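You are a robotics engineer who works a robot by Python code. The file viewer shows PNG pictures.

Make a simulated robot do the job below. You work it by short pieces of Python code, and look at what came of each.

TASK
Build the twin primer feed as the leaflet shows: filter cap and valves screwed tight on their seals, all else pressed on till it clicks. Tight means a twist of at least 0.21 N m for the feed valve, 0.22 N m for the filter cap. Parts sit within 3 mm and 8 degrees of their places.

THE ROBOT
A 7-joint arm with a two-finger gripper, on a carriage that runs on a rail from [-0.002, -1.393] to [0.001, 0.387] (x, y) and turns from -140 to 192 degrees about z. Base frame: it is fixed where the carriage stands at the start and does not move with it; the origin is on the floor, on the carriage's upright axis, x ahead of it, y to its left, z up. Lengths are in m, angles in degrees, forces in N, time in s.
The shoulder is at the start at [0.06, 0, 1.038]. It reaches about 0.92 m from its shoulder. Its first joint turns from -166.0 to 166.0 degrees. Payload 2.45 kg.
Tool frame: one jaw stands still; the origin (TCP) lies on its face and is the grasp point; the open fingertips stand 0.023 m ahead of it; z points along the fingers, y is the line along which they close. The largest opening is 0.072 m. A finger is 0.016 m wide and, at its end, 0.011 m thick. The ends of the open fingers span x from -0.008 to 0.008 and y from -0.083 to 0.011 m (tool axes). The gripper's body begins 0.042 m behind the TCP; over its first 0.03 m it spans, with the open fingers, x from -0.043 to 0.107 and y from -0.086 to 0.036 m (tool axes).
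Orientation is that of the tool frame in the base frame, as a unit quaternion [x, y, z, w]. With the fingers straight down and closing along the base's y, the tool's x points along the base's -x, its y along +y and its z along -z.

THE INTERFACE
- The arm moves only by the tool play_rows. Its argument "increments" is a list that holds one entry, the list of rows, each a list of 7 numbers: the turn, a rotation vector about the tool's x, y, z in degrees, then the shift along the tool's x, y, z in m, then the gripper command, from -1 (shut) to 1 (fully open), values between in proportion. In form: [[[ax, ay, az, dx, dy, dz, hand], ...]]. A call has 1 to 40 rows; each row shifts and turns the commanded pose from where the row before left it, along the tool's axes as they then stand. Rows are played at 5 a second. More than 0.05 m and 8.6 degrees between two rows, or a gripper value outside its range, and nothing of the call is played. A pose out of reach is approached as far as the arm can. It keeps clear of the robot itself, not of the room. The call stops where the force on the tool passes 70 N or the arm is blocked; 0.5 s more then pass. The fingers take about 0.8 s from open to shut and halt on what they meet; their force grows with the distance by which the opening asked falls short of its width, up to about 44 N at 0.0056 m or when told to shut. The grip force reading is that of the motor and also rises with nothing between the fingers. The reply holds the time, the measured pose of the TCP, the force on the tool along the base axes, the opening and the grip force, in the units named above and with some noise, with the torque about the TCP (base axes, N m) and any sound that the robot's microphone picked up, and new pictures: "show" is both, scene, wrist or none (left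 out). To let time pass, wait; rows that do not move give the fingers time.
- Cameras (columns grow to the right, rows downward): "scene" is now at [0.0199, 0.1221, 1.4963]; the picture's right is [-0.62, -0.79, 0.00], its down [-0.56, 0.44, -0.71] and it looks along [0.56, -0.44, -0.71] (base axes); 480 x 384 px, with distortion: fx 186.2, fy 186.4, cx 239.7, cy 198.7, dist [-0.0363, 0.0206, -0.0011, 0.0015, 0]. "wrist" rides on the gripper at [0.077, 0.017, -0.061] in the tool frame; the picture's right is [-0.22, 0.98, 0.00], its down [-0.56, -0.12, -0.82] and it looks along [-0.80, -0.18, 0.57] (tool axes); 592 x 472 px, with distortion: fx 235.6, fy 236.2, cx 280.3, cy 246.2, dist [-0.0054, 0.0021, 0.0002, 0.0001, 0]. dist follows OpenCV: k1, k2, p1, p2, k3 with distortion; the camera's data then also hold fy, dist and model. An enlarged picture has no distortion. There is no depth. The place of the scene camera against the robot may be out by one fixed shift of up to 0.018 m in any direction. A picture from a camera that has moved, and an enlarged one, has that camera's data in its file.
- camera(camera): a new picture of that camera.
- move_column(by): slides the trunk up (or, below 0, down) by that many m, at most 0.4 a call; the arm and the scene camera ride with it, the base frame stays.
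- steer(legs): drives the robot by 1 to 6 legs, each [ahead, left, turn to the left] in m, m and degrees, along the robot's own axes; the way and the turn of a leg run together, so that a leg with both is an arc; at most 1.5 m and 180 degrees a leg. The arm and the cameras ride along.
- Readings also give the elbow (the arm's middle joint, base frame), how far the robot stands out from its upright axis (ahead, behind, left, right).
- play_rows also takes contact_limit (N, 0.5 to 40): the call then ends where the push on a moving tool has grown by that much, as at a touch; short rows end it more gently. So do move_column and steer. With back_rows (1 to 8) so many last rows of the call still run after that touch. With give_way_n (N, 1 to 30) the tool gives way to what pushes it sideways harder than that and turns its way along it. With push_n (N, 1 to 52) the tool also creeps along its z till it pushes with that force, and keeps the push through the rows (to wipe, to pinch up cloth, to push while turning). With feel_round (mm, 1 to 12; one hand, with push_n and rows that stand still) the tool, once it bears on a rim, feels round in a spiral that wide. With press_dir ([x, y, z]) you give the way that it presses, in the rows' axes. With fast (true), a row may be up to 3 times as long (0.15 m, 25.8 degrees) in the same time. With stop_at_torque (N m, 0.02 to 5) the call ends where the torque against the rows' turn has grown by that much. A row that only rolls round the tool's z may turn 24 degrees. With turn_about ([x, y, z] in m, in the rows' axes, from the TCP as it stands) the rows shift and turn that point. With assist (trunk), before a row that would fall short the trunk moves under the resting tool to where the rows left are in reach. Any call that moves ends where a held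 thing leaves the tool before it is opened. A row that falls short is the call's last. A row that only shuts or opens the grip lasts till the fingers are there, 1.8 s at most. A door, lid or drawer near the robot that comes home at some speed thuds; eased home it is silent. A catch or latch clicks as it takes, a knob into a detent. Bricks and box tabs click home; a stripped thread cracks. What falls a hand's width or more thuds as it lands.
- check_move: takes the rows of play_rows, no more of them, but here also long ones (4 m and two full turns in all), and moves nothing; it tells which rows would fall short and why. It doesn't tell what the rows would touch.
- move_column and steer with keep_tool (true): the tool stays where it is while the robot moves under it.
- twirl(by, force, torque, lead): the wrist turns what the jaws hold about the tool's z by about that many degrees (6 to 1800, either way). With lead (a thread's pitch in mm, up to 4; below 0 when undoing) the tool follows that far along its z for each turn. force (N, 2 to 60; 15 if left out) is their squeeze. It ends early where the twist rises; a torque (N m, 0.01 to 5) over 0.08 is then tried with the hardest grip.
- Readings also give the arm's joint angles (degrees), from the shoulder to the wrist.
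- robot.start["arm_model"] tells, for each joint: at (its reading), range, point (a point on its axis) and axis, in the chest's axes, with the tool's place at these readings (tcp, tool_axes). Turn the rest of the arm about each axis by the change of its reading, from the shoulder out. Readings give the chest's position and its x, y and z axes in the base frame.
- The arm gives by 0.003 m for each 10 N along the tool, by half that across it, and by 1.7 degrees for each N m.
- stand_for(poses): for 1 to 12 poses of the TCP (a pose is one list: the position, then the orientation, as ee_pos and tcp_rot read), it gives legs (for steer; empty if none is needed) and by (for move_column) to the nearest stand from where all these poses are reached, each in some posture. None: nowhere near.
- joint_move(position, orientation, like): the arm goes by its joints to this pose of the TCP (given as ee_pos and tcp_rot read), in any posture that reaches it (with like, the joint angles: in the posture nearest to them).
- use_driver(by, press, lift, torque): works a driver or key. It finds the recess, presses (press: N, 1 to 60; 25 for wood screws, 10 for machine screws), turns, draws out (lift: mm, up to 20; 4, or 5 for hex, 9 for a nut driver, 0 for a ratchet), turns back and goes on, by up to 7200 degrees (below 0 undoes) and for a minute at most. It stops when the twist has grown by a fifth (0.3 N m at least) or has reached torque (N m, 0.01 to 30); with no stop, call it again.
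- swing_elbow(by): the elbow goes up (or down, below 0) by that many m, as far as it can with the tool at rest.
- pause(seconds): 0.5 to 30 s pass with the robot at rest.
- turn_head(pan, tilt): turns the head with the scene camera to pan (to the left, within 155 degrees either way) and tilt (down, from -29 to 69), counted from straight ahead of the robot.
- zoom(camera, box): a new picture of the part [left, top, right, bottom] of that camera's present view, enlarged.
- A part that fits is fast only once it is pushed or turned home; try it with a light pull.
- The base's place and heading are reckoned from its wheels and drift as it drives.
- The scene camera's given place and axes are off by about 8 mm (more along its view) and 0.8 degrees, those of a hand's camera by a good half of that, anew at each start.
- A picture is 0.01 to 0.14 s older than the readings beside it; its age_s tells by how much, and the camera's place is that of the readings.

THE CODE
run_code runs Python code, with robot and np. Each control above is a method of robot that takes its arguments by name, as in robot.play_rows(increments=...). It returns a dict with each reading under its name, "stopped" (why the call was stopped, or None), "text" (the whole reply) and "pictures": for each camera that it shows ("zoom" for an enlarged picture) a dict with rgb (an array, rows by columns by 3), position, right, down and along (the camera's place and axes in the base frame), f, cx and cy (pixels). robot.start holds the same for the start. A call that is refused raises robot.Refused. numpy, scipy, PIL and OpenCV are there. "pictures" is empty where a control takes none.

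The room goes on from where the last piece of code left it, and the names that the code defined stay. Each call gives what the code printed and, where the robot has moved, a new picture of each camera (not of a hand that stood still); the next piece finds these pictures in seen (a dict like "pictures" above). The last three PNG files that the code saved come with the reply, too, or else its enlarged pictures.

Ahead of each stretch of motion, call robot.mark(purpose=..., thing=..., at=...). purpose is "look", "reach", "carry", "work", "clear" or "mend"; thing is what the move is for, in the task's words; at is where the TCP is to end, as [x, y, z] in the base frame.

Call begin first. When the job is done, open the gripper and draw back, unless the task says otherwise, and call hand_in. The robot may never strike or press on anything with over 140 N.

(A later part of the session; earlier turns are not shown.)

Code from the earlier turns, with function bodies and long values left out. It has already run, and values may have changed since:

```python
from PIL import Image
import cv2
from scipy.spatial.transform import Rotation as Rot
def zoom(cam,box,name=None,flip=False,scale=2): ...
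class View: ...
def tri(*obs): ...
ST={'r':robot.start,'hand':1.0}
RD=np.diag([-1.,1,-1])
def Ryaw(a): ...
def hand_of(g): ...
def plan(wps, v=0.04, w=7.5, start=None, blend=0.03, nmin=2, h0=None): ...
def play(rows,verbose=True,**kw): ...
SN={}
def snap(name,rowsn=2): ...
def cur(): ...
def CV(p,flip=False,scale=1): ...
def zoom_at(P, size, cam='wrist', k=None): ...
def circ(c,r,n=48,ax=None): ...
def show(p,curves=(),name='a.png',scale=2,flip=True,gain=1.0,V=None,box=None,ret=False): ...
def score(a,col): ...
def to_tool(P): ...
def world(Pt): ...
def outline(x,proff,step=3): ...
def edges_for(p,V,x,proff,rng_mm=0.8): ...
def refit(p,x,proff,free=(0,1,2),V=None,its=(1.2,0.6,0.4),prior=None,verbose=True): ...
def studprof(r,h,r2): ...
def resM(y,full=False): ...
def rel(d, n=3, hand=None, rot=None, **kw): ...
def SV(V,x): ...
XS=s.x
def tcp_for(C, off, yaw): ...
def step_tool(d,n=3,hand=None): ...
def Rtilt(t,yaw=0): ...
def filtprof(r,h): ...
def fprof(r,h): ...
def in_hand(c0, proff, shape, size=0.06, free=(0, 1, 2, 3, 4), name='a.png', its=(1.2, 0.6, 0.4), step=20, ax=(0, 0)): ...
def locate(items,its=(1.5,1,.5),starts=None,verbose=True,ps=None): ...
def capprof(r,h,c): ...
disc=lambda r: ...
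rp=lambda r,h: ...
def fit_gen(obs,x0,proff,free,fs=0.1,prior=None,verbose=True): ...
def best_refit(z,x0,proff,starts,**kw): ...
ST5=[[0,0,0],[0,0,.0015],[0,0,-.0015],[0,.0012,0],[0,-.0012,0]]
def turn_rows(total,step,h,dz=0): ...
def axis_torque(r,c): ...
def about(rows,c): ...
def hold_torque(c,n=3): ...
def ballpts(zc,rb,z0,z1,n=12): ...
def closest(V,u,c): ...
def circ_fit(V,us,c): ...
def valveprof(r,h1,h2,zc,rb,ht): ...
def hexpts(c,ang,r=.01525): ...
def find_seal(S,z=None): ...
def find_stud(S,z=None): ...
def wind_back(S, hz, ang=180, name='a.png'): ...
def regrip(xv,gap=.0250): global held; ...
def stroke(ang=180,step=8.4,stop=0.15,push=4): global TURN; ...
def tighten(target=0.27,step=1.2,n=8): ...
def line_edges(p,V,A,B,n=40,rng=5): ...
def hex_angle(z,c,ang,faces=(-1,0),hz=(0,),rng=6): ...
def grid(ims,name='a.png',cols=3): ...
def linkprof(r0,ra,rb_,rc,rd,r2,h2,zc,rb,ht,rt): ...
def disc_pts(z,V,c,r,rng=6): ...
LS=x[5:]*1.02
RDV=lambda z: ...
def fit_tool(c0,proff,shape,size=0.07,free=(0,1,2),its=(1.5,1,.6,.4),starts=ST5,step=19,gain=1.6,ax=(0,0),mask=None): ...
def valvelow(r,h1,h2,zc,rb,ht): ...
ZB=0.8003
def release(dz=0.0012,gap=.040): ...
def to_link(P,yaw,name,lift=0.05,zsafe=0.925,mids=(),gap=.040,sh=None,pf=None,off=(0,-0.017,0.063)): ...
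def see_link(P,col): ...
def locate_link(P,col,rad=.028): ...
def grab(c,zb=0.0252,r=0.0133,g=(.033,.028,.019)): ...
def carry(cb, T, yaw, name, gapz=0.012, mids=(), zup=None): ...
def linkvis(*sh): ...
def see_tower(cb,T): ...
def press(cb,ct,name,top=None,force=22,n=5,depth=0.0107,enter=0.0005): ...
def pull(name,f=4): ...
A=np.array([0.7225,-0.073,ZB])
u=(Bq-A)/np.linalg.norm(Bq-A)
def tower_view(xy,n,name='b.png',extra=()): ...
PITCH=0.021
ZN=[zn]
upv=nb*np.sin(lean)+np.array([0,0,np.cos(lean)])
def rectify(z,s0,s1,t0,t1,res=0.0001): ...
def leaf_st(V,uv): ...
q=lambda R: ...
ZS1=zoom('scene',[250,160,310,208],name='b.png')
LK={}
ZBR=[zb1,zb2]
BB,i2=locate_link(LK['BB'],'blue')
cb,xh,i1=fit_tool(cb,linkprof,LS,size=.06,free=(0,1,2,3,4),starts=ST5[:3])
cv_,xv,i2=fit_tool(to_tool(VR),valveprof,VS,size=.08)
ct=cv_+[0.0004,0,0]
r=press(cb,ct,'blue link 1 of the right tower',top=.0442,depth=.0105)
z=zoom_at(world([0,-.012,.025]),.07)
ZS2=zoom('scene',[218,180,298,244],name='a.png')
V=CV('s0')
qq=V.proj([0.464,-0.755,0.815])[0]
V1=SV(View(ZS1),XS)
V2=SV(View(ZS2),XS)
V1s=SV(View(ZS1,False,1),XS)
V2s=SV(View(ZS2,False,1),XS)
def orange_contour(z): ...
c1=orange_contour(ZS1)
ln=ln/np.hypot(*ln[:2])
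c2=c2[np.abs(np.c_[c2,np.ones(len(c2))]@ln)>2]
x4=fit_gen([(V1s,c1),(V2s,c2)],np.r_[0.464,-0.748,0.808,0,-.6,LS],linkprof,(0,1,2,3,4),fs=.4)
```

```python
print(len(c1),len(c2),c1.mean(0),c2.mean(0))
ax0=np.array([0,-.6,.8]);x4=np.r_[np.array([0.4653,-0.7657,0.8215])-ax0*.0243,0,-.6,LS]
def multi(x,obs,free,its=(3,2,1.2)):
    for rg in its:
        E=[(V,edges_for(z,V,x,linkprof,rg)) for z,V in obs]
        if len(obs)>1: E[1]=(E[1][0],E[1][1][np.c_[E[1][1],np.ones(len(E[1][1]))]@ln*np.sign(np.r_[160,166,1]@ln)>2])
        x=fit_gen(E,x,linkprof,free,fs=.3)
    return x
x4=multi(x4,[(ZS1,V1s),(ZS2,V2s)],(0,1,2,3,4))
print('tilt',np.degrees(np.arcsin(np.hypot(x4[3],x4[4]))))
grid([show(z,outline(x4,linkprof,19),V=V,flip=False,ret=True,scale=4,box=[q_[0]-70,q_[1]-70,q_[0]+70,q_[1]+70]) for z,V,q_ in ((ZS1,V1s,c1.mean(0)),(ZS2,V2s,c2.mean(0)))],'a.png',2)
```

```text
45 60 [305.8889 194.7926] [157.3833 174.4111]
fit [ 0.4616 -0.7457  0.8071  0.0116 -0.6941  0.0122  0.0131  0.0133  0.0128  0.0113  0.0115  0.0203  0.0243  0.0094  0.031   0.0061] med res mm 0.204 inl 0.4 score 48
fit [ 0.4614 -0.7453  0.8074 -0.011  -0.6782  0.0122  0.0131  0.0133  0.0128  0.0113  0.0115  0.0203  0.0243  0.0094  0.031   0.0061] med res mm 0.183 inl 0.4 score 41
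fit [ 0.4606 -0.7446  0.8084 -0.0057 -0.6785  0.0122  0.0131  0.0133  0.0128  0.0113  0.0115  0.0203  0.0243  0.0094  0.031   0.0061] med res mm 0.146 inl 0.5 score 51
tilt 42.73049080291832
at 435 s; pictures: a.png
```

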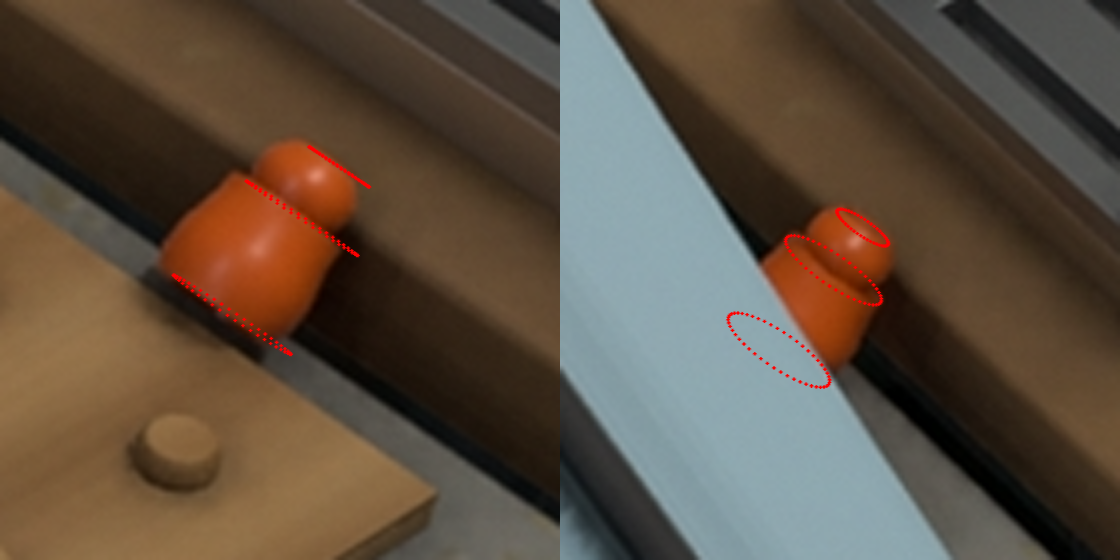

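```python
robot.mark(purpose='clear',thing='blue link 1 of the right tower',at=list(map(float,cur()[0]+[-.004,0,.05])))
release(dz=.0012)
G=np.array([0.462,-0.750,0.8135])
p0,R0=cur();H=tcp_for(G,(0,-0.018,0.060),-90)
robot.mark(purpose='reach',thing='leaning orange link for the right tower',at=list(map(float,H-[0,0,.042])))
wps=[(p0+[0,0,.05],R0,hand_of(.042)),(np.r_[(p0[:2]+H[:2])/2,0.945],Ryaw(-12),None),(np.r_[H[:2],0.925],Ryaw(-90),None),(H,None,None)]
rows=plan(wps,blend=.022,w=8.2);print(len(rows));ck=robot.check_move(increments=[rows])['text'];print(ck);assert ck.startswith('every row')
play(rows)
snap('s19',2);Image.fromarray(SN['s19']['p']['rgb'][::-1,::-1]).save('b.png')
z=zoom_at(G+[0,-.005,.005],.07)
x5=best_refit(z,x4,linkprof,[[0,0,0],[.002,0,0],[-.002,0,0],[0,.002,0],[0,-.002,0],[0,-.004,0],[.002,-.003,0],[0,0,.002],[0,0,-.002]],free=(0,1,2,3,4),its=(2.5,1.5,1,.5))
show(z,outline(x5,linkprof,19),name='a.png',gain=1.3,scale=1.5)
```

```text
t=435.6 p=[ 0.4866 -0.363   0.9007] (ee [0.4861, -0.3627, 0.9005]) yaw=65.28 z=[ 0.0064  0.0022 -1.    ] F=[-0.6, -0.1, 0.6] T=[0.04, -0.03, -0.01] gap=0.038 gf=0.0 stop=None q=[-7.6, 35.6, 13.6, 117.5, -25.1, 32.8, -40.2] {}
24
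every row is in reach
t=440.9 p=[ 0.4789 -0.7497  0.8735] (ee [0.478, -0.7501, 0.8741]) yaw=-90.19 z=[ 0.      0.0012 -1.    ] F=[0.1, 0.5, -0.5] T=[-0.01, -0.02, -0.01] gap=0.0422 gf=0.0 stop=None q=[15.6, 43.2, -20.7, 109.7, 17.6, 37.0, 26.2] {}
best [ 0.4599 -0.7428  0.8103  0.0145 -0.733   0.0122  0.0131  0.0133  0.0128  0.0113  0.0115  0.0203  0.0243  0.0094  0.031   0.0061] score 64
at 441 s; pictures: scene, wrist, b.png, a.png
```

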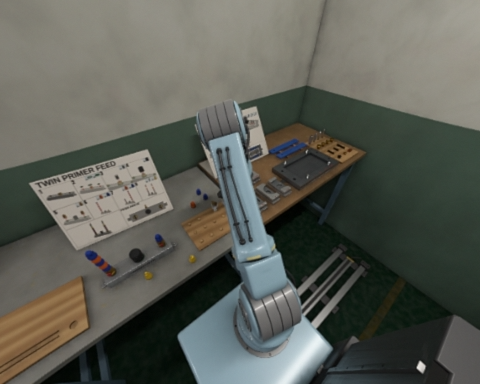

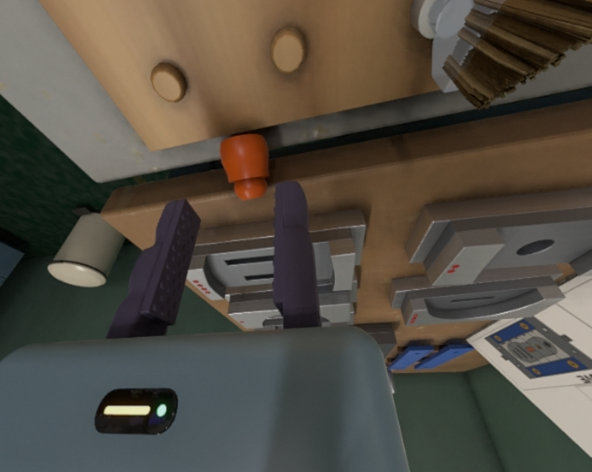

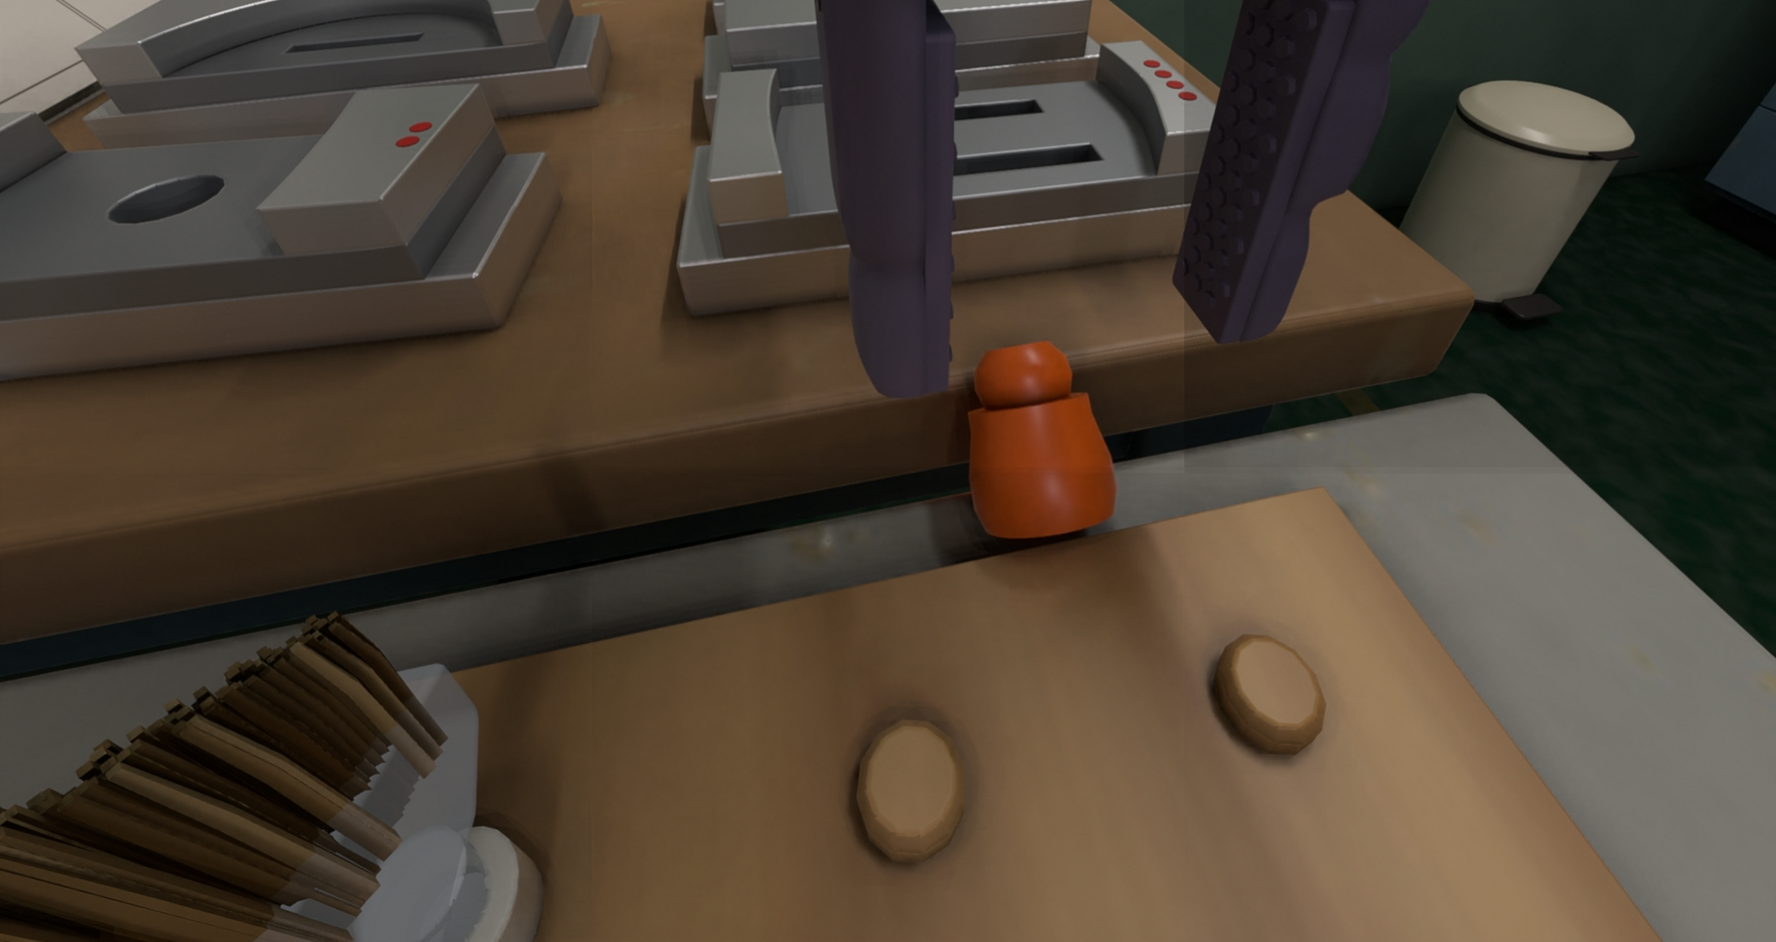

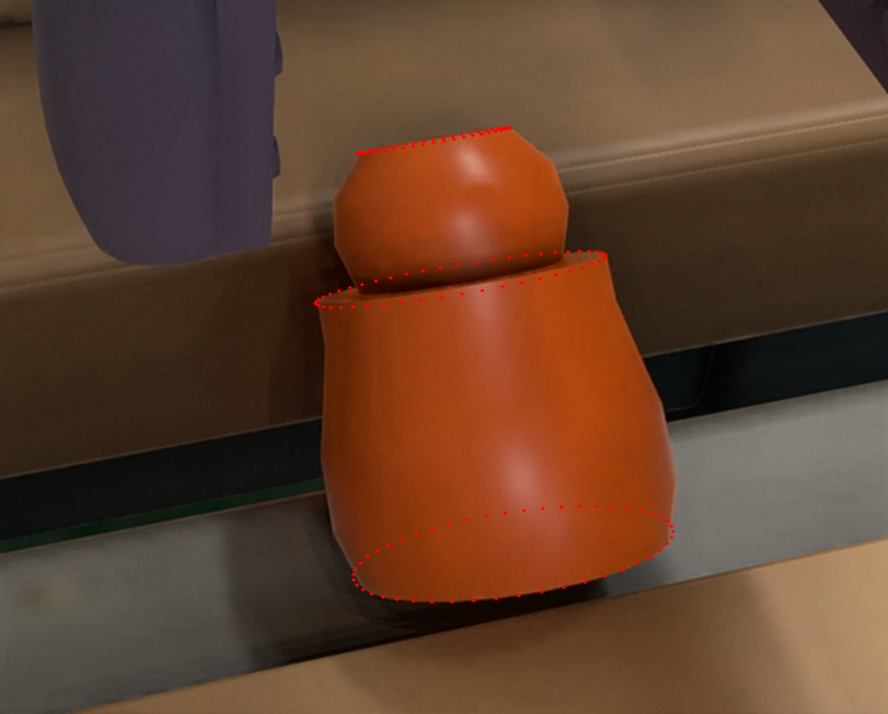

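```python
ZBR.append(zoom('wrist',[395,0,592,157]))
ax=np.array([x5[3],x5[4],np.sqrt(1-x5[3]**2-x5[4]**2)]);Gw=x5[:3]+[0,-.0005,-.0007]+ax*.006
g=to_tool(Gw);print(g)
T=np.array([0.5025,-0.3695,0.8742])
Rt=Rtilt(47,0);Pt=T+[0,0,.031+.012+.006]-Rt@np.array([.002,-.0125,.018])
Pg=world(g-[.002,-.0133,.018])
rows=plan([(Pg+[0,.01,.11],Ryaw(-90),None),(Pt+[0,-.05,.03],Rt,None),(Pt+[0,0,.02],Rt,None),(Pt,Rt,None),(Pt-[0,0,.025],Rt,None)]);print(robot.check_move(increments=[rows])['text'])
robot.mark(purpose='reach',thing='leaning orange link for the right tower',at=list(map(float,Pg)))
rows=step_tool([g[0]-.0015,g[1]+.0133+.003,g[2]-.018],6)
r=play(rows,contact_limit=4)
z=zoom_at(Gw+[0,-.005,.005],.07)
x6=best_refit(z,x5,linkprof,ST5,free=(0,1,2,3,4),its=(2,1.2,.8,.5))
show(z,outline(x6,linkprof,19),name='a.png',gain=1.6,scale=1.5)
ax=np.array([x6[3],x6[4],np.sqrt(1-x6[3]**2-x6[4]**2)]);print(to_tool(x6[:3]+ax*.006))
```

```text
[ 0.0019 -0.019   0.0598]
every row is in reach
t=443.1 p=[ 0.4766 -0.7496  0.8322] (ee [0.4753, -0.7498, 0.8318]) yaw=-90.23 z=[ 0.0005  0.0005 -1.    ] F=[-0.1, 0.0, 0.0] T=[0.02, 0.03, -0.01] gap=0.0422 gf=0.1 stop=None q=[17.8, 47.6, -17.7, 110.1, 21.7, 31.1, 25.4] {}
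best [ 0.46   -0.7427  0.8103  0.0157 -0.741   0.0122  0.0131  0.0133  0.0128  0.0113  0.0115  0.0203  0.0243  0.0094  0.031   0.0061] score 67
[ 0.0024 -0.0166  0.0178]
at 443 s; pictures: scene, wrist, a.png
```

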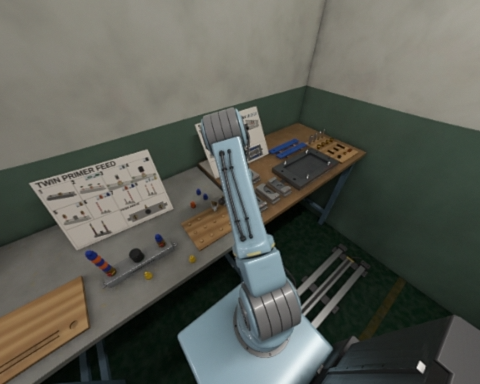

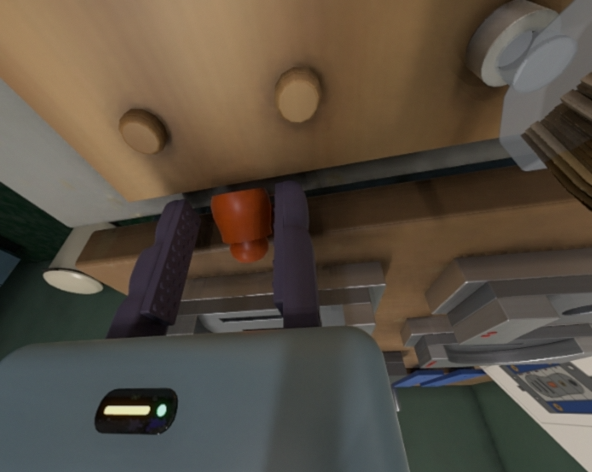

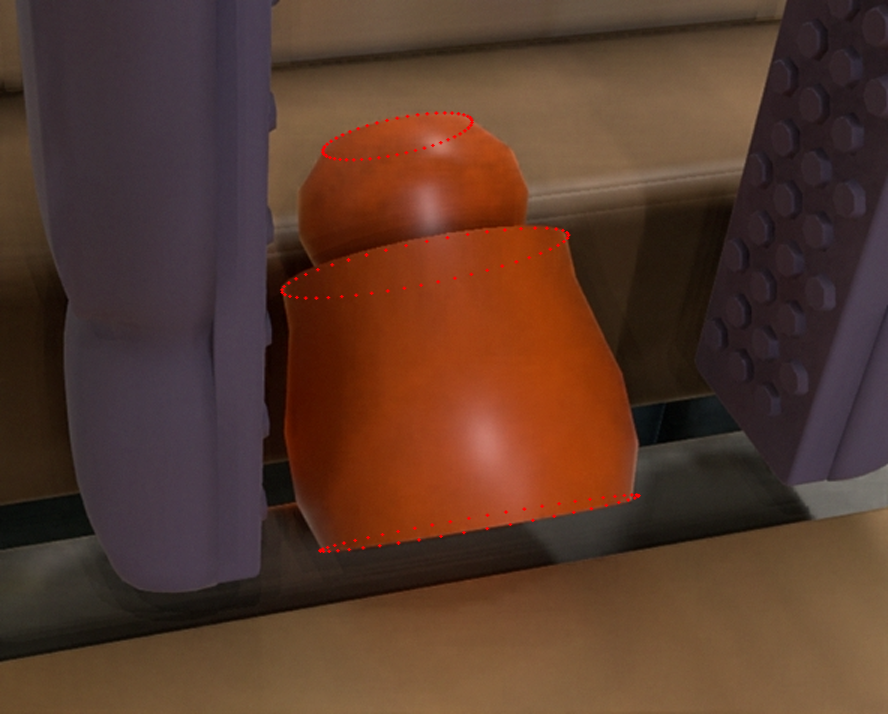

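```python
ZBR.append(zoom('wrist',[395,0,592,157]));snap('s20',2)
play([[0,0,0,0,-0.0016,0,hand_of(.034)],[0,0,0,0,-0.0016,0,hand_of(.028)],[0,0,0,0,0,0,hand_of(.019)],[0,0,0,0,0,0,hand_of(.019)]])
def held_tilted(c0,a0,name='a.png'):
    z=zoom_at(world(np.array(c0)+np.array(a0)*.015),.06);V=RDV(z);a=RD@np.array(a0)
    x=best_refit(z,np.r_[RD@np.array(c0),a[:2],LS],linkprof,ST5,free=(0,1,2,3,4),V=V,its=(1.2,.8,.5,.3))
    a=RD@np.array([x[3],x[4],np.sqrt(1-x[3]**2-x[4]**2)]);c=RD@x[:3]
    im=show(z,outline(x,linkprof,19),V=V,ret=True,gain=1.6,scale=1.5)
    print('base',c,'axis',a,'tilt',np.degrees(np.arctan2(-a[0],-a[2])).round(1),'side',np.degrees(np.arcsin(a[1])).round(1));return c,a,im
cb,ab,im=held_tilted([.0068,-.0127,.0218],[-.741,0,-.671]);grid([im])
```

```text
t=444.5 p=[ 0.4739 -0.7497  0.8316] (ee [0.4735, -0.7488, 0.8312]) yaw=-90.22 z=[-0.0009 -0.0001 -1.    ] F=[0.5, 0.9, 0.3] T=[0.01, 0.01, 0.0] gap=0.0238 gf=42.3 stop=None q=[18.0, 47.4, -17.5, 110.6, 21.9, 30.6, 25.2] {'mean force': [-0.37, -0.1, 0.13]}
best [-0.0077 -0.0117 -0.0206  0.7739  0.0041  0.0122  0.0131  0.0133  0.0128  0.0113  0.0115  0.0203  0.0243  0.0094  0.031   0.0061] score 60
base [ 0.0077 -0.0117  0.0206] axis [-0.7739  0.0041 -0.6334] tilt 50.7 side 0.2
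at 445 s; pictures: scene, wrist, a.png
```

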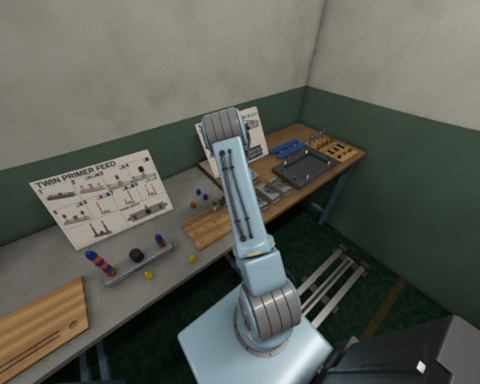

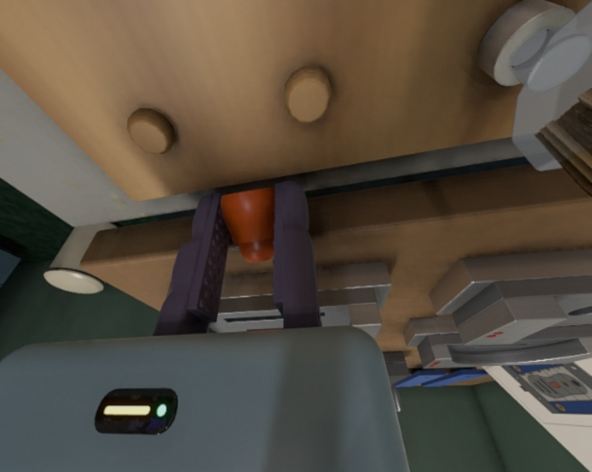

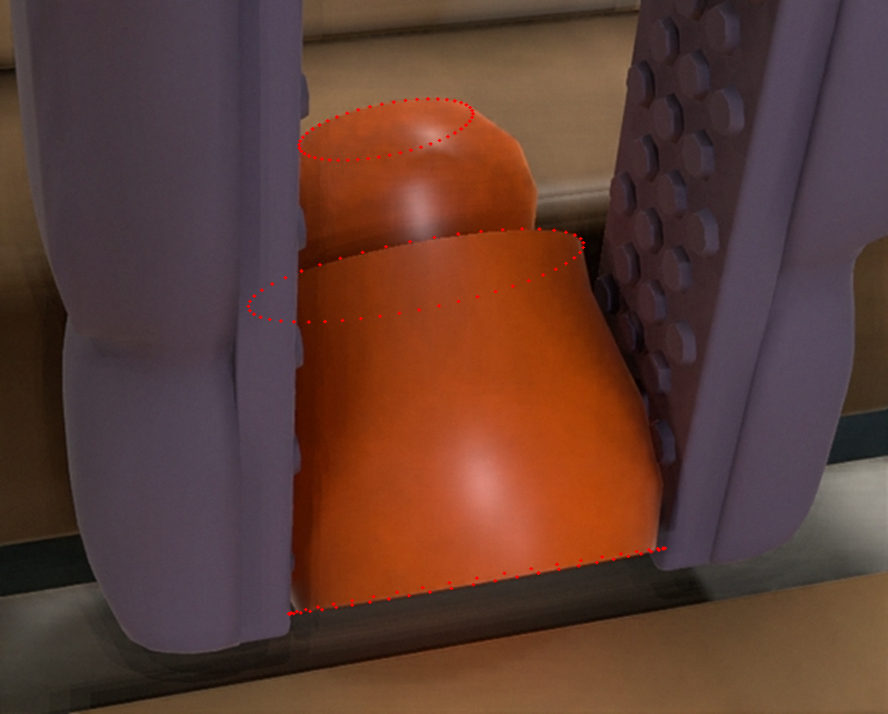

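```python
Rt=Rtilt(49.5,0);Pt=T+[0,0,.031+.011]-Rt@cb
p0,R0=cur()
robot.mark(purpose='carry',thing='orange link 2 onto the right tower',at=list(map(float,Pt-[0,0,.021])))
wps=[(p0+[0,.008,.035],R0,None),(p0+[0,.03,.13],R0,None),(Pt+[0,-.05,.035],Rt,None),(Pt+[0,0,.02],Rt,None),(Pt,Rt,None)]
rows=plan(wps,blend=.04);print(len(rows));ck=robot.check_move(increments=[rows])['text'];print(ck);assert ck.startswith('every row')
play(rows)
cb,ab,i1=held_tilted(cb,ab)
z=zoom_at(T+[0,0,.018],.07)
xt=best_refit(z,np.r_[T,0,0,LS],linkprof,ST5+[[.0015,0,0],[-.0015,0,0]],free=(0,1,2),its=(1.5,1,.6,.3))
i2=show(z,outline(xt,linkprof,19),ret=True,gain=1.4,scale=1.5);grid([i1,i2],cols=2)
print('held base',world(cb),'axis',cur()[1]@ab,'tower',xt[:3])
```

```text
21
every row is in reach
t=449.1 p=[ 0.4904 -0.3564  0.9366] (ee [0.4895, -0.3567, 0.9369]) yaw=-0.52 z=[ 0.761   0.0028 -0.6488] F=[0.2, 1.3, -0.8] T=[0.02, 0.0, -0.01] gap=0.0238 gf=42.6 stop=None q=[-46.9, 33.3, -24.8, 140.7, 27.6, -42.7, 25.1] {}
best [-0.0075 -0.0137 -0.0209  0.7631  0.0072  0.0122  0.0131  0.0133  0.0128  0.0113  0.0115  0.0203  0.0243  0.0094  0.031   0.0061] score 54
base [ 0.0075 -0.0137  0.0209] axis [-0.7631  0.0072 -0.6462] tilt 49.7 side 0.4
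best [ 0.5012 -0.3682  0.8754  0.      0.      0.0122  0.0131  0.0133  0.0128  0.0113  0.0115  0.0203  0.0243  0.0094  0.031   0.0061] score 68
held base [ 0.5014 -0.37    0.9172] axis [0.0033 0.0009 1.    ] tower [ 0.5012 -0.3682  0.8754]
at 449 s; pictures: scene, wrist, a.png
```

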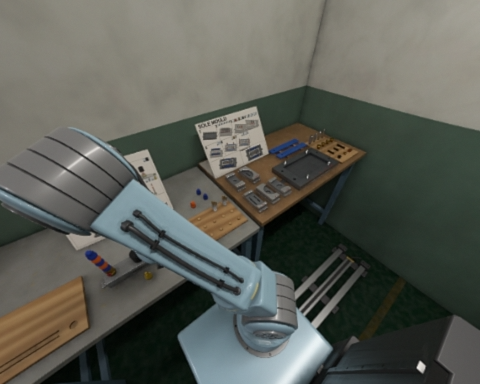

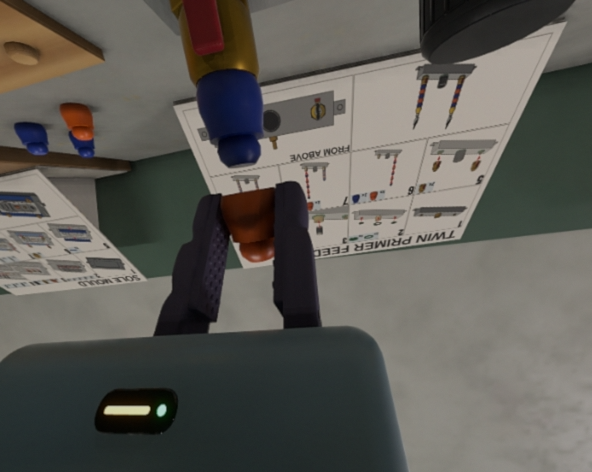

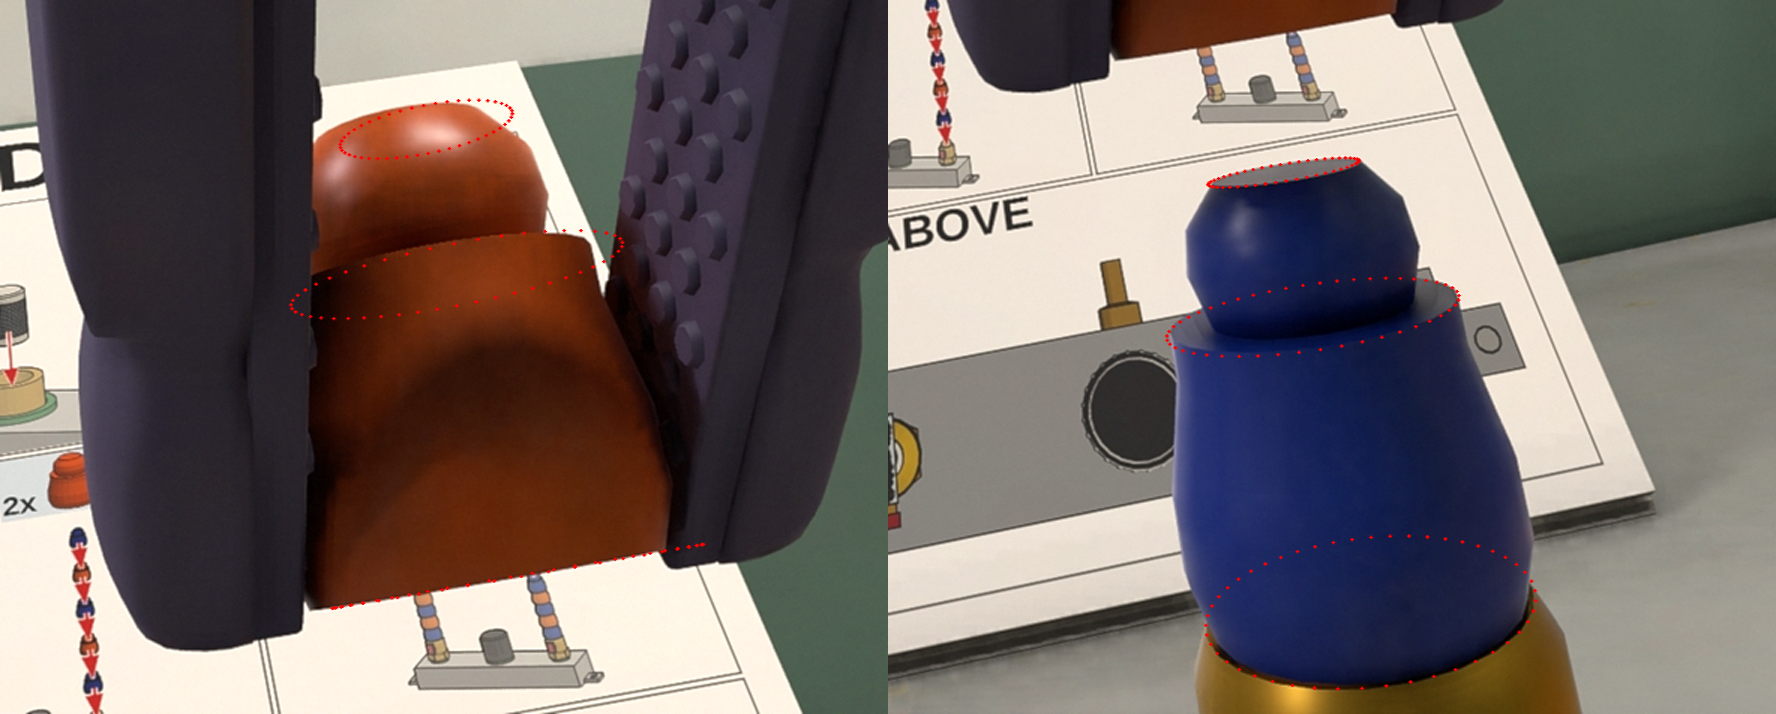

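```python
z=zoom_at(world([-.004,-.012,.012]),.06);V=RDV(z)
x0=np.r_[RD@np.array([.0069,-.0120,.0214]),.768,0,LS]
x,e=refit(z,x0,linkprof,free=(0,2,3),V=V,its=(.5,.4,.3))
cb=RD@x[:3];ab=RD@np.array([x[3],x[4],np.sqrt(1-x[3]**2-x[4]**2)])
pr=linkprof(*LS);A_=RD@ab
show(z,[circ(x[:3]+A_*pr[i,1],pr[i,0],ax=A_) for i in (0,6,19,23,29)],V=V,name='a.png',gain=1.6,scale=1.5)
print(cb,ab,'held base',world(cb),'axis',cur()[1]@ab,'tower',xt[:3])
```

```text
fit [-0.007  -0.012  -0.021   0.7871  0.      0.0122  0.0131  0.0133  0.0128  0.0113  0.0115  0.0203  0.0243  0.0094  0.031   0.0061] med res mm 0.062 inl 0.78 score 54
[ 0.007 -0.012  0.021] [-0.7871  0.     -0.6168] held base [ 0.5018 -0.3683  0.9176] axis [ 0.0413 -0.0063  0.9991] tower [ 0.5012 -0.3682  0.8754]
at 449 s; pictures: a.png
```

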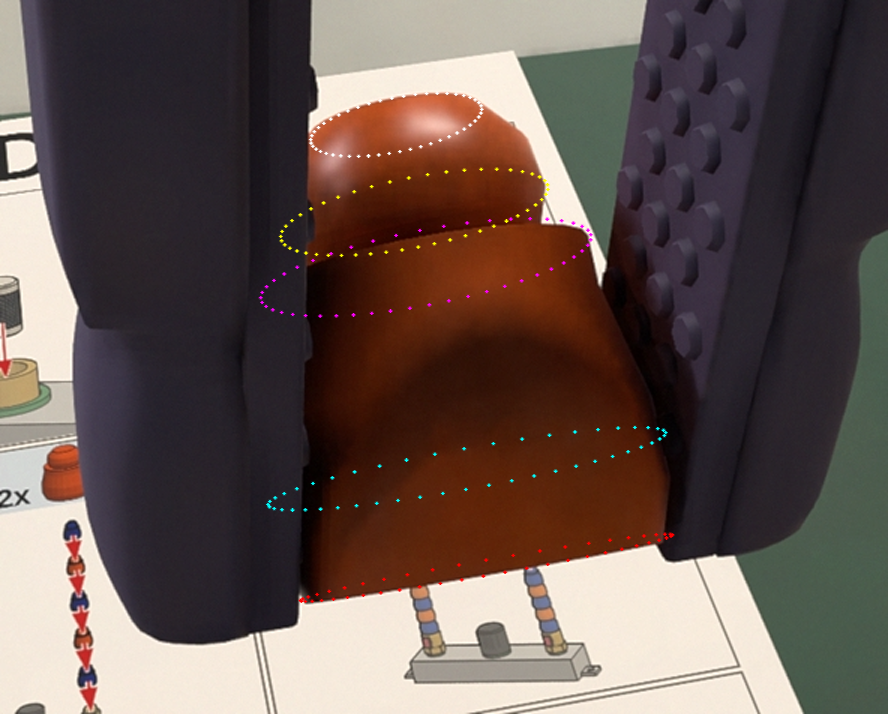

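```python
p0,R0=cur();h=ST['hand'];e0=np.array(ST['r']['ee_pos'])
robot.mark(purpose='work',thing='press orange link 2 of the right tower home',at=list(map(float,p0-[0,0,.021])))
def wrow(d): return [0,0,0,*map(float,cur()[1].T@np.array(d)),ST['hand']]
play([wrow([-.0002,0,-.004]),wrow([-.0002,0,-.0047]),wrow([0,0,-.003])],contact_limit=8)
dn=list(map(float,cur()[1].T@np.array([0,0,-1.])))
r=play([wrow([0,0,0]),wrow([.0003,0,0]),wrow([.0003,0,0]),wrow([0,0,0]),wrow([0,0,0])],push_n=22,press_dir=dn)
print('sunk',e0-np.array(r['ee_pos']),r.get('heard'))
z=zoom_at(world(cb)+[0,0,0.002],.08);Image.fromarray((z['rgb'][::-1,::-1]*1.4).clip(0,255).astype(np.uint8)).resize((888,708)).save('a.png')
```

```text
t=450.1 p=[ 0.4901 -0.3574  0.925 ] (ee [0.49, -0.3573, 0.9233]) yaw=-0.41 z=[ 0.7596  0.0018 -0.6504] F=[1.3, -0.4, -1.0] T=[-0.01, -0.02, -0.02] gap=0.0238 gf=41.7 stop=None q=[-46.0, 35.4, -23.8, 140.9, 27.8, -45.2, 27.0] {}
t=451.5 p=[ 0.4918 -0.3572  0.9141] (ee [0.4886, -0.3574, 0.9154]) yaw=0.47 z=[ 0.7646 -0.0014 -0.6445] F=[0.3, -0.3, 11.7] T=[-0.13, -0.15, -0.01] gap=0.0238 gf=42.6 stop=None q=[-45.9, 37.3, -23.4, 140.9, 28.6, -47.4, 28.0] {'mean force': [0.37, -0.13, 14.56], 'heard': 'snap'}
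sunk [0.0009 0.0007 0.0215] snap
at 452 s; pictures: scene, wrist, a.png
```

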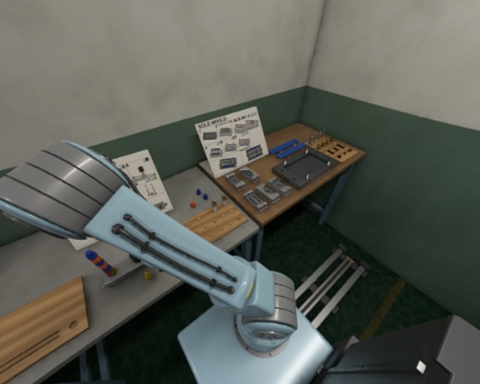

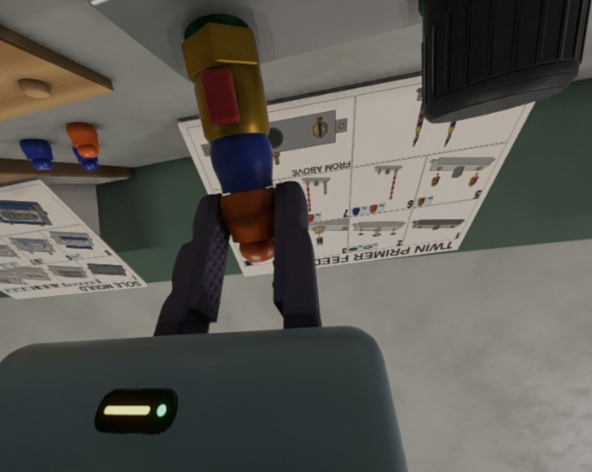

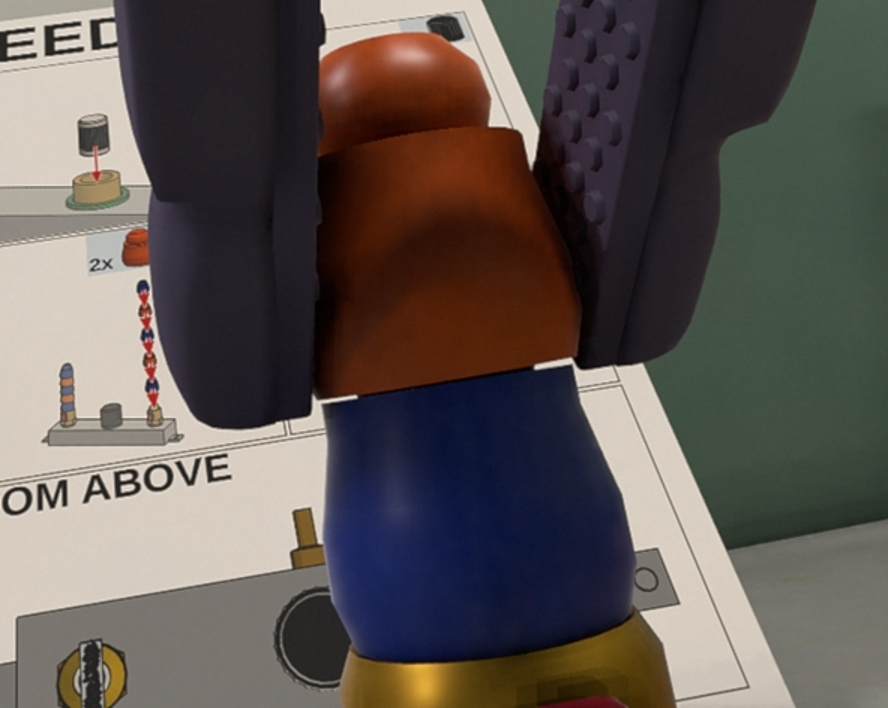

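```python
robot.mark(purpose='work',thing='light pull on orange link 2 of the right tower',at=list(map(float,cur()[0])))
z0=ST['r']['ee_pos'][2]
r=play([wrow([-.0003,0,.002]),wrow([-.0003,0,.0018]),wrow([0,0,.0008]),wrow([0,0,0]),wrow([0,0,0])]);print(r['ee_pos'][2]-z0)
OBS={'towerL':[.5035,-.1795,.0136,.9895],'towerR':[.502,-.369,.0136,.9265],'cap':[.5036,-.2747,.021,.879],'brush1':[.549,-.652,.016,.88],'brush2':[.548,-.709,.016,.88],
 'yel1':[.431,-.277,.0135,.836],'yel2':[.387,-.440,.0135,.836],'OC':[.644,-.579,.0135,.832],'BA':[.6556,-.658,.0135,.832],'BB':[.7095,-.648,.0135,.832]}
def boxdist(Pt,lo,hi): return np.linalg.norm(np.maximum(np.maximum(lo-Pt,Pt-hi),0),axis=1)
def clearance(rows,start=None,skip=(),held=None,gap=None,verbose=True):
    p,R=start if start is not None else cur(); res={}
    pts={k:np.c_[np.full(40,v[0]),np.full(40,v[1]),np.linspace(.80,v[3]-min(v[2],.009),40)] for k,v in OBS.items() if k not in skip}
    S_,T_=np.meshgrid(np.linspace(0,.42,43),np.linspace(0,.30,31));pts['leaflet']=A+S_.reshape(-1,1)*u+T_.reshape(-1,1)*upv
    for i,rw in enumerate(rows):
        for f_ in (.5,1):
            pp=p+R@np.array(rw[3:6])*f_;RR=R@Rot.from_rotvec(np.array(rw[:3])*f_,degrees=True).as_matrix();g_=(rw[6]+1)/2*.072 if gap is None else gap
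            for k,Pw in pts.items():
                Pt=(Pw-pp)@RR;rr=OBS[k][2] if k in OBS else 0
                dd={'fixed':boxdist(Pt,np.array([-.008,0,-.042]),np.array([.008,.014,.023])),'moving':boxdist(Pt,np.array([-.008,-g_-.016,-.042]),np.array([.008,-g_,.023])),
                    'body':boxdist(Pt,np.array([-.043,-.086,-.09]),np.array([.107,.036,-.042])),
                    'wrist':np.linalg.norm(np.c_[Pt[:,:2],np.maximum(np.maximum(-.25-Pt[:,2],Pt[:,2]+.11),0)],axis=1)-.055}
                if held is not None: dd['held']=boxdist(Pt,*held)
                for n_,d_ in dd.items():
                    m=d_.min()-rr
                    if m<res.get((k,n_),(9,))[0]: res[(k,n_)]=(round(float(m),4),i)
        p,R=pp,RR
    out=sorted(res.items(),key=lambda t:t[1][0])[:7]
    if verbose: print('clear:',[(k[0],k[1],*v) for k,v in out])
    return out
p0,R0=cur();p1=p0+R0@[0,.004,0];H=tcp_for(BB,(0,-.017,.063),50)
wps=[(p1+[0,0,.055],R0,hand_of(.04)),(np.r_[(p1[:2]+H[:2])/2,.975],Ryaw(25),None),(np.r_[H[:2],.925],Ryaw(50),None),(H,None,None)]
rows=plan(wps,blend=.025,start=(p1,R0),h0=hand_of(.038));print(len(rows));o=clearance(rows+step_tool([0,0,.038],4,hand_of(.04)),start=(p1,R0))
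```

```text
t=452.6 p=[ 0.489  -0.3567  0.9156] (ee [0.4889, -0.3574, 0.9156]) yaw=0.24 z=[ 0.7578  0.0009 -0.6525] F=[-0.5, -1.2, -4.3] T=[0.0, 0.04, 0.06] gap=0.0238 gf=42.0 stop=None q=[-45.6, 36.9, -23.3, 140.7, 27.9, -46.4, 27.8] {'mean force': [-0.22, -0.12, -3.9]}
0.00019999999999997797
17
clear: [('towerR', 'fixed', 0.0027, 0), ('BB', 'fixed', 0.0035, 20), ('towerR', 'moving', 0.0087, 0), ('BB', 'moving', 0.0095, 18), ('BA', 'fixed', 0.0217, 18), ('yel2', 'body', 0.0295, 0), ('BA', 'body', 0.0308, 20)]
at 453 s; pictures: scene, wrist
```

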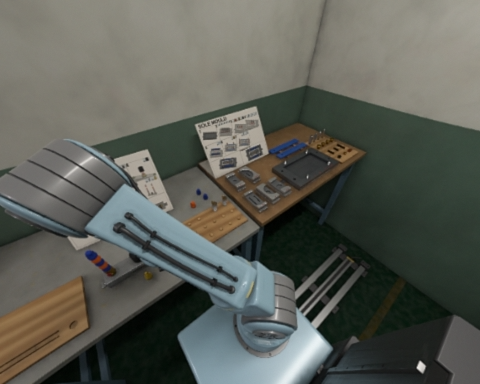

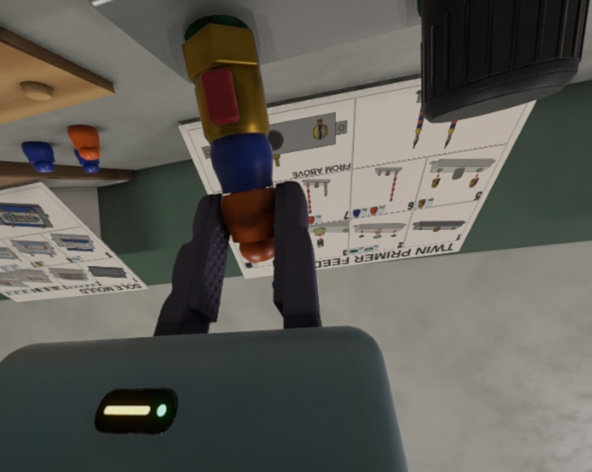

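```python
robot.mark(purpose='clear',thing='orange link 2 of the right tower',at=list(map(float,cur()[0]+[0,.004,.055])))
d=cur()[1].T@np.array([0,0,-.001])
play([[0,0,0,float(d[0]),0.001,float(d[2]),hand_of(.031)],[0,0,0,0,0.0035,0,hand_of(.038)]])
p1,R0=cur()
robot.mark(purpose='reach',thing='blue link 3 for the right tower',at=list(map(float,H-[0,0,.0375])))
wps=[(p1+[0,0,.06],R0,hand_of(.04)),(np.r_[(p1[:2]+H[:2])/2,.975],Ryaw(25),None),(np.r_[H[:2],.925],Ryaw(50),None),(H,None,None)]
rows=plan(wps,blend=.025);o=clearance(rows[3:],start=(p1+sum(R0@np.array(r_[3:6]) for r_ in rows[:3]),R0))
ck=robot.check_move(increments=[rows])['text'];assert ck.startswith('every row'),ck
play(rows)
c=see_link(BB,'blue')
BA,i1=locate_link(LK['BA'],'blue');print(BA);grid([i1],'b.png')
```

```text
t=453.3 p=[ 0.4904 -0.3538  0.9135] (ee [0.4885, -0.3531, 0.9148]) yaw=0.10 z=[ 0.7571  0.0008 -0.6533] F=[0.2, -0.3, -0.4] T=[0.02, -0.01, 0.01] gap=0.0384 gf=0.1 stop=None q=[-46.2, 37.0, -23.3, 140.5, 28.5, -46.1, 27.6] {}
clear: [('BB', 'fixed', 0.0165, 14), ('towerR', 'fixed', 0.0237, 0), ('BB', 'moving', 0.0245, 14), ('BA', 'fixed', 0.0277, 14), ('brush2', 'body', 0.0439, 14), ('towerR', 'moving', 0.0454, 0), ('brush1', 'body', 0.0578, 14)]
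t=457.3 p=[ 0.6967 -0.6356  0.865 ] (ee [0.6968, -0.6358, 0.8657]) yaw=49.94 z=[-0.0003 -0.0035 -1.    ] F=[0.4, 1.2, -0.6] T=[0.05, -0.01, 0.01] gap=0.0402 gf=0.1 stop=None q=[18.7, 60.3, 14.0, 67.7, -32.4, 62.8, -69.4] {}
best [-0.0007 -0.0174 -0.066   0.      0.      0.0122  0.0131  0.0133  0.0128  0.0113  0.0115  0.0203  0.0243  0.0094  0.031   0.0061] score 70
tool [ 0.0007 -0.0174  0.066 ] world [ 0.7095 -0.6475  0.799 ] by ee z 0.799661027771823
[ 0.6588 -0.6544  0.8003]
at 457 s; pictures: scene, wrist, a.png, b.png
```

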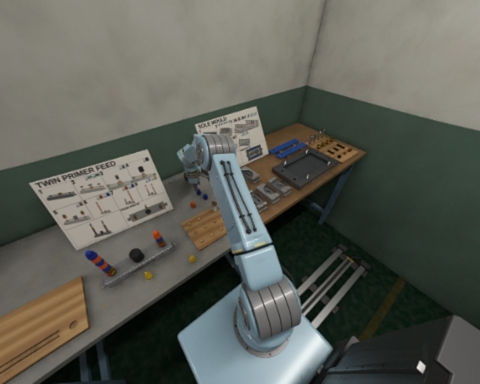

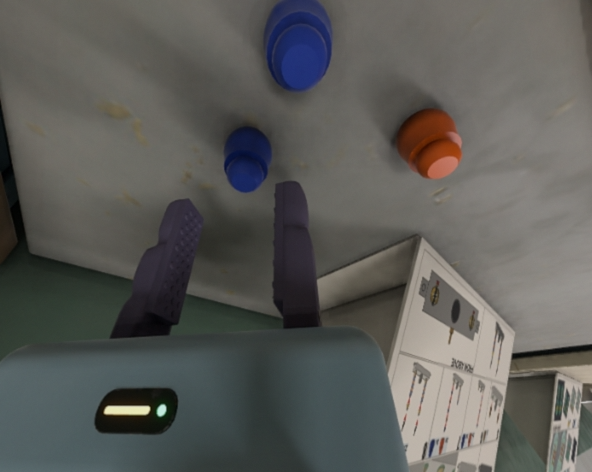

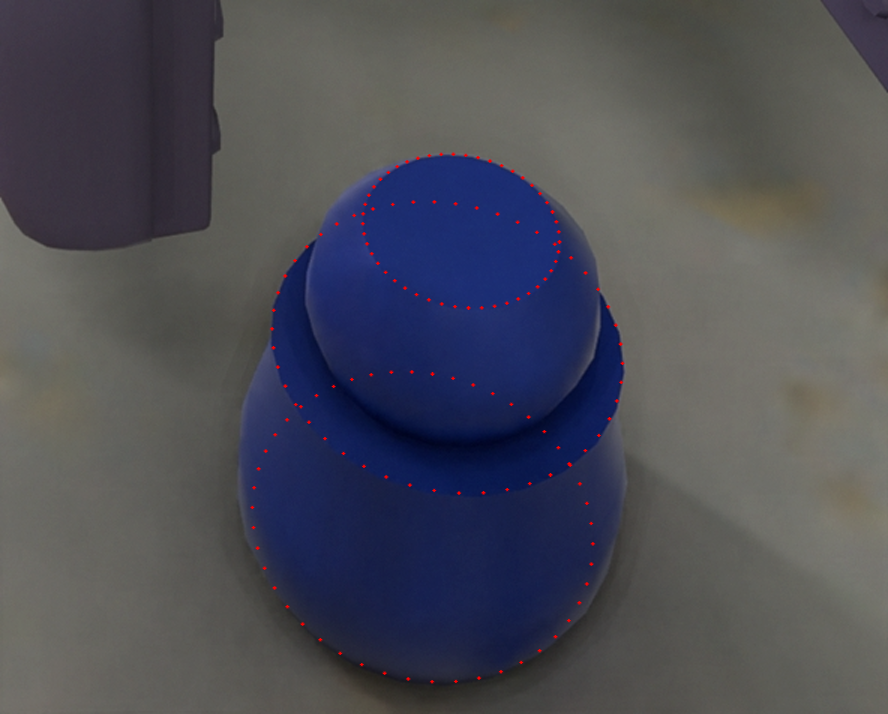

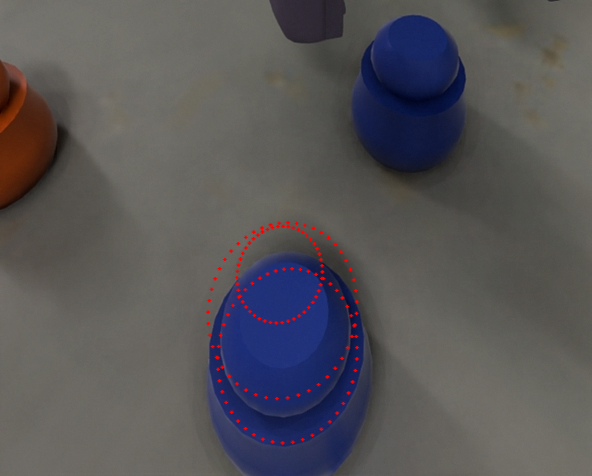

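```python
x_,e_=refit(zoom_at([.6555,-.658,.815],.08),np.r_[.6555,-.658,ZB,0,0,LS],linkprof,free=(0,1),its=(2,1,.6));BA=x_[:3]
cb=grab(c,zb=.0258);del OBS['BB']
TR=np.array([0.5022,-0.3688,0.8745+PITCH])
carry(cb,TR,70,'blue link 3 onto the right tower')
cb,ct=see_tower(cb,TR)
```

```text
fit [ 0.6557 -0.6581  0.8003  0.      0.      0.0122  0.0131  0.0133  0.0128  0.0113  0.0115  0.0203  0.0243  0.0094  0.031   0.0061] med res mm 0.087 inl 0.68 score 53
t=459.6 p=[ 0.699  -0.6373  0.8245] (ee [0.6979, -0.6378, 0.824]) yaw=49.81 z=[-0.0006 -0.0021 -1.    ] F=[-0.1, 0.2, -0.5] T=[0.01, -0.02, 0.0] gap=0.0252 gf=40.2 stop=None q=[18.6, 64.5, 13.6, 66.4, -32.0, 59.4, -68.2] {'mean force': [-0.19, -0.33, -0.33]}
best [-0.0011 -0.0126 -0.0237  0.      0.      0.0122  0.0131  0.0133  0.0128  0.0113  0.0115  0.0203  0.0243  0.0094  0.031   0.0061] score 67
in hand [ 0.0011 -0.0126  0.0237]
t=463.2 p=[ 0.489  -0.3659  0.9627] (ee [0.4887, -0.366, 0.9641]) yaw=69.99 z=[ 0.0055 -0.     -1.    ] F=[1.0, -0.3, 1.0] T=[-0.03, 0.01, -0.01] gap=0.0248 gf=43.6 stop=None q=[0.2, 29.6, 23.2, 115.1, -30.1, 44.6, -46.7] {}
best [-0.0011 -0.0127 -0.0235 -0.0152  0.0127  0.0122  0.0131  0.0133  0.0128  0.0113  0.0115  0.0203  0.0243  0.0094  0.031   0.0061] score 71
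best [ 0.0019 -0.0137 -0.0682  0.      0.      0.0122  0.0131  0.0133  0.0128  0.0113  0.0115  0.0203  0.0243  0.0094  0.031   0.0061] score 70
held [ 0.0011 -0.0127  0.0235] tilt [-0.9  0.7] tower [-0.0019 -0.0137  0.0682] world [ 0.5029 -0.3688  0.8946] by ee z 0.8958578490411021
at 463 s; pictures: scene, wrist, a.png
```

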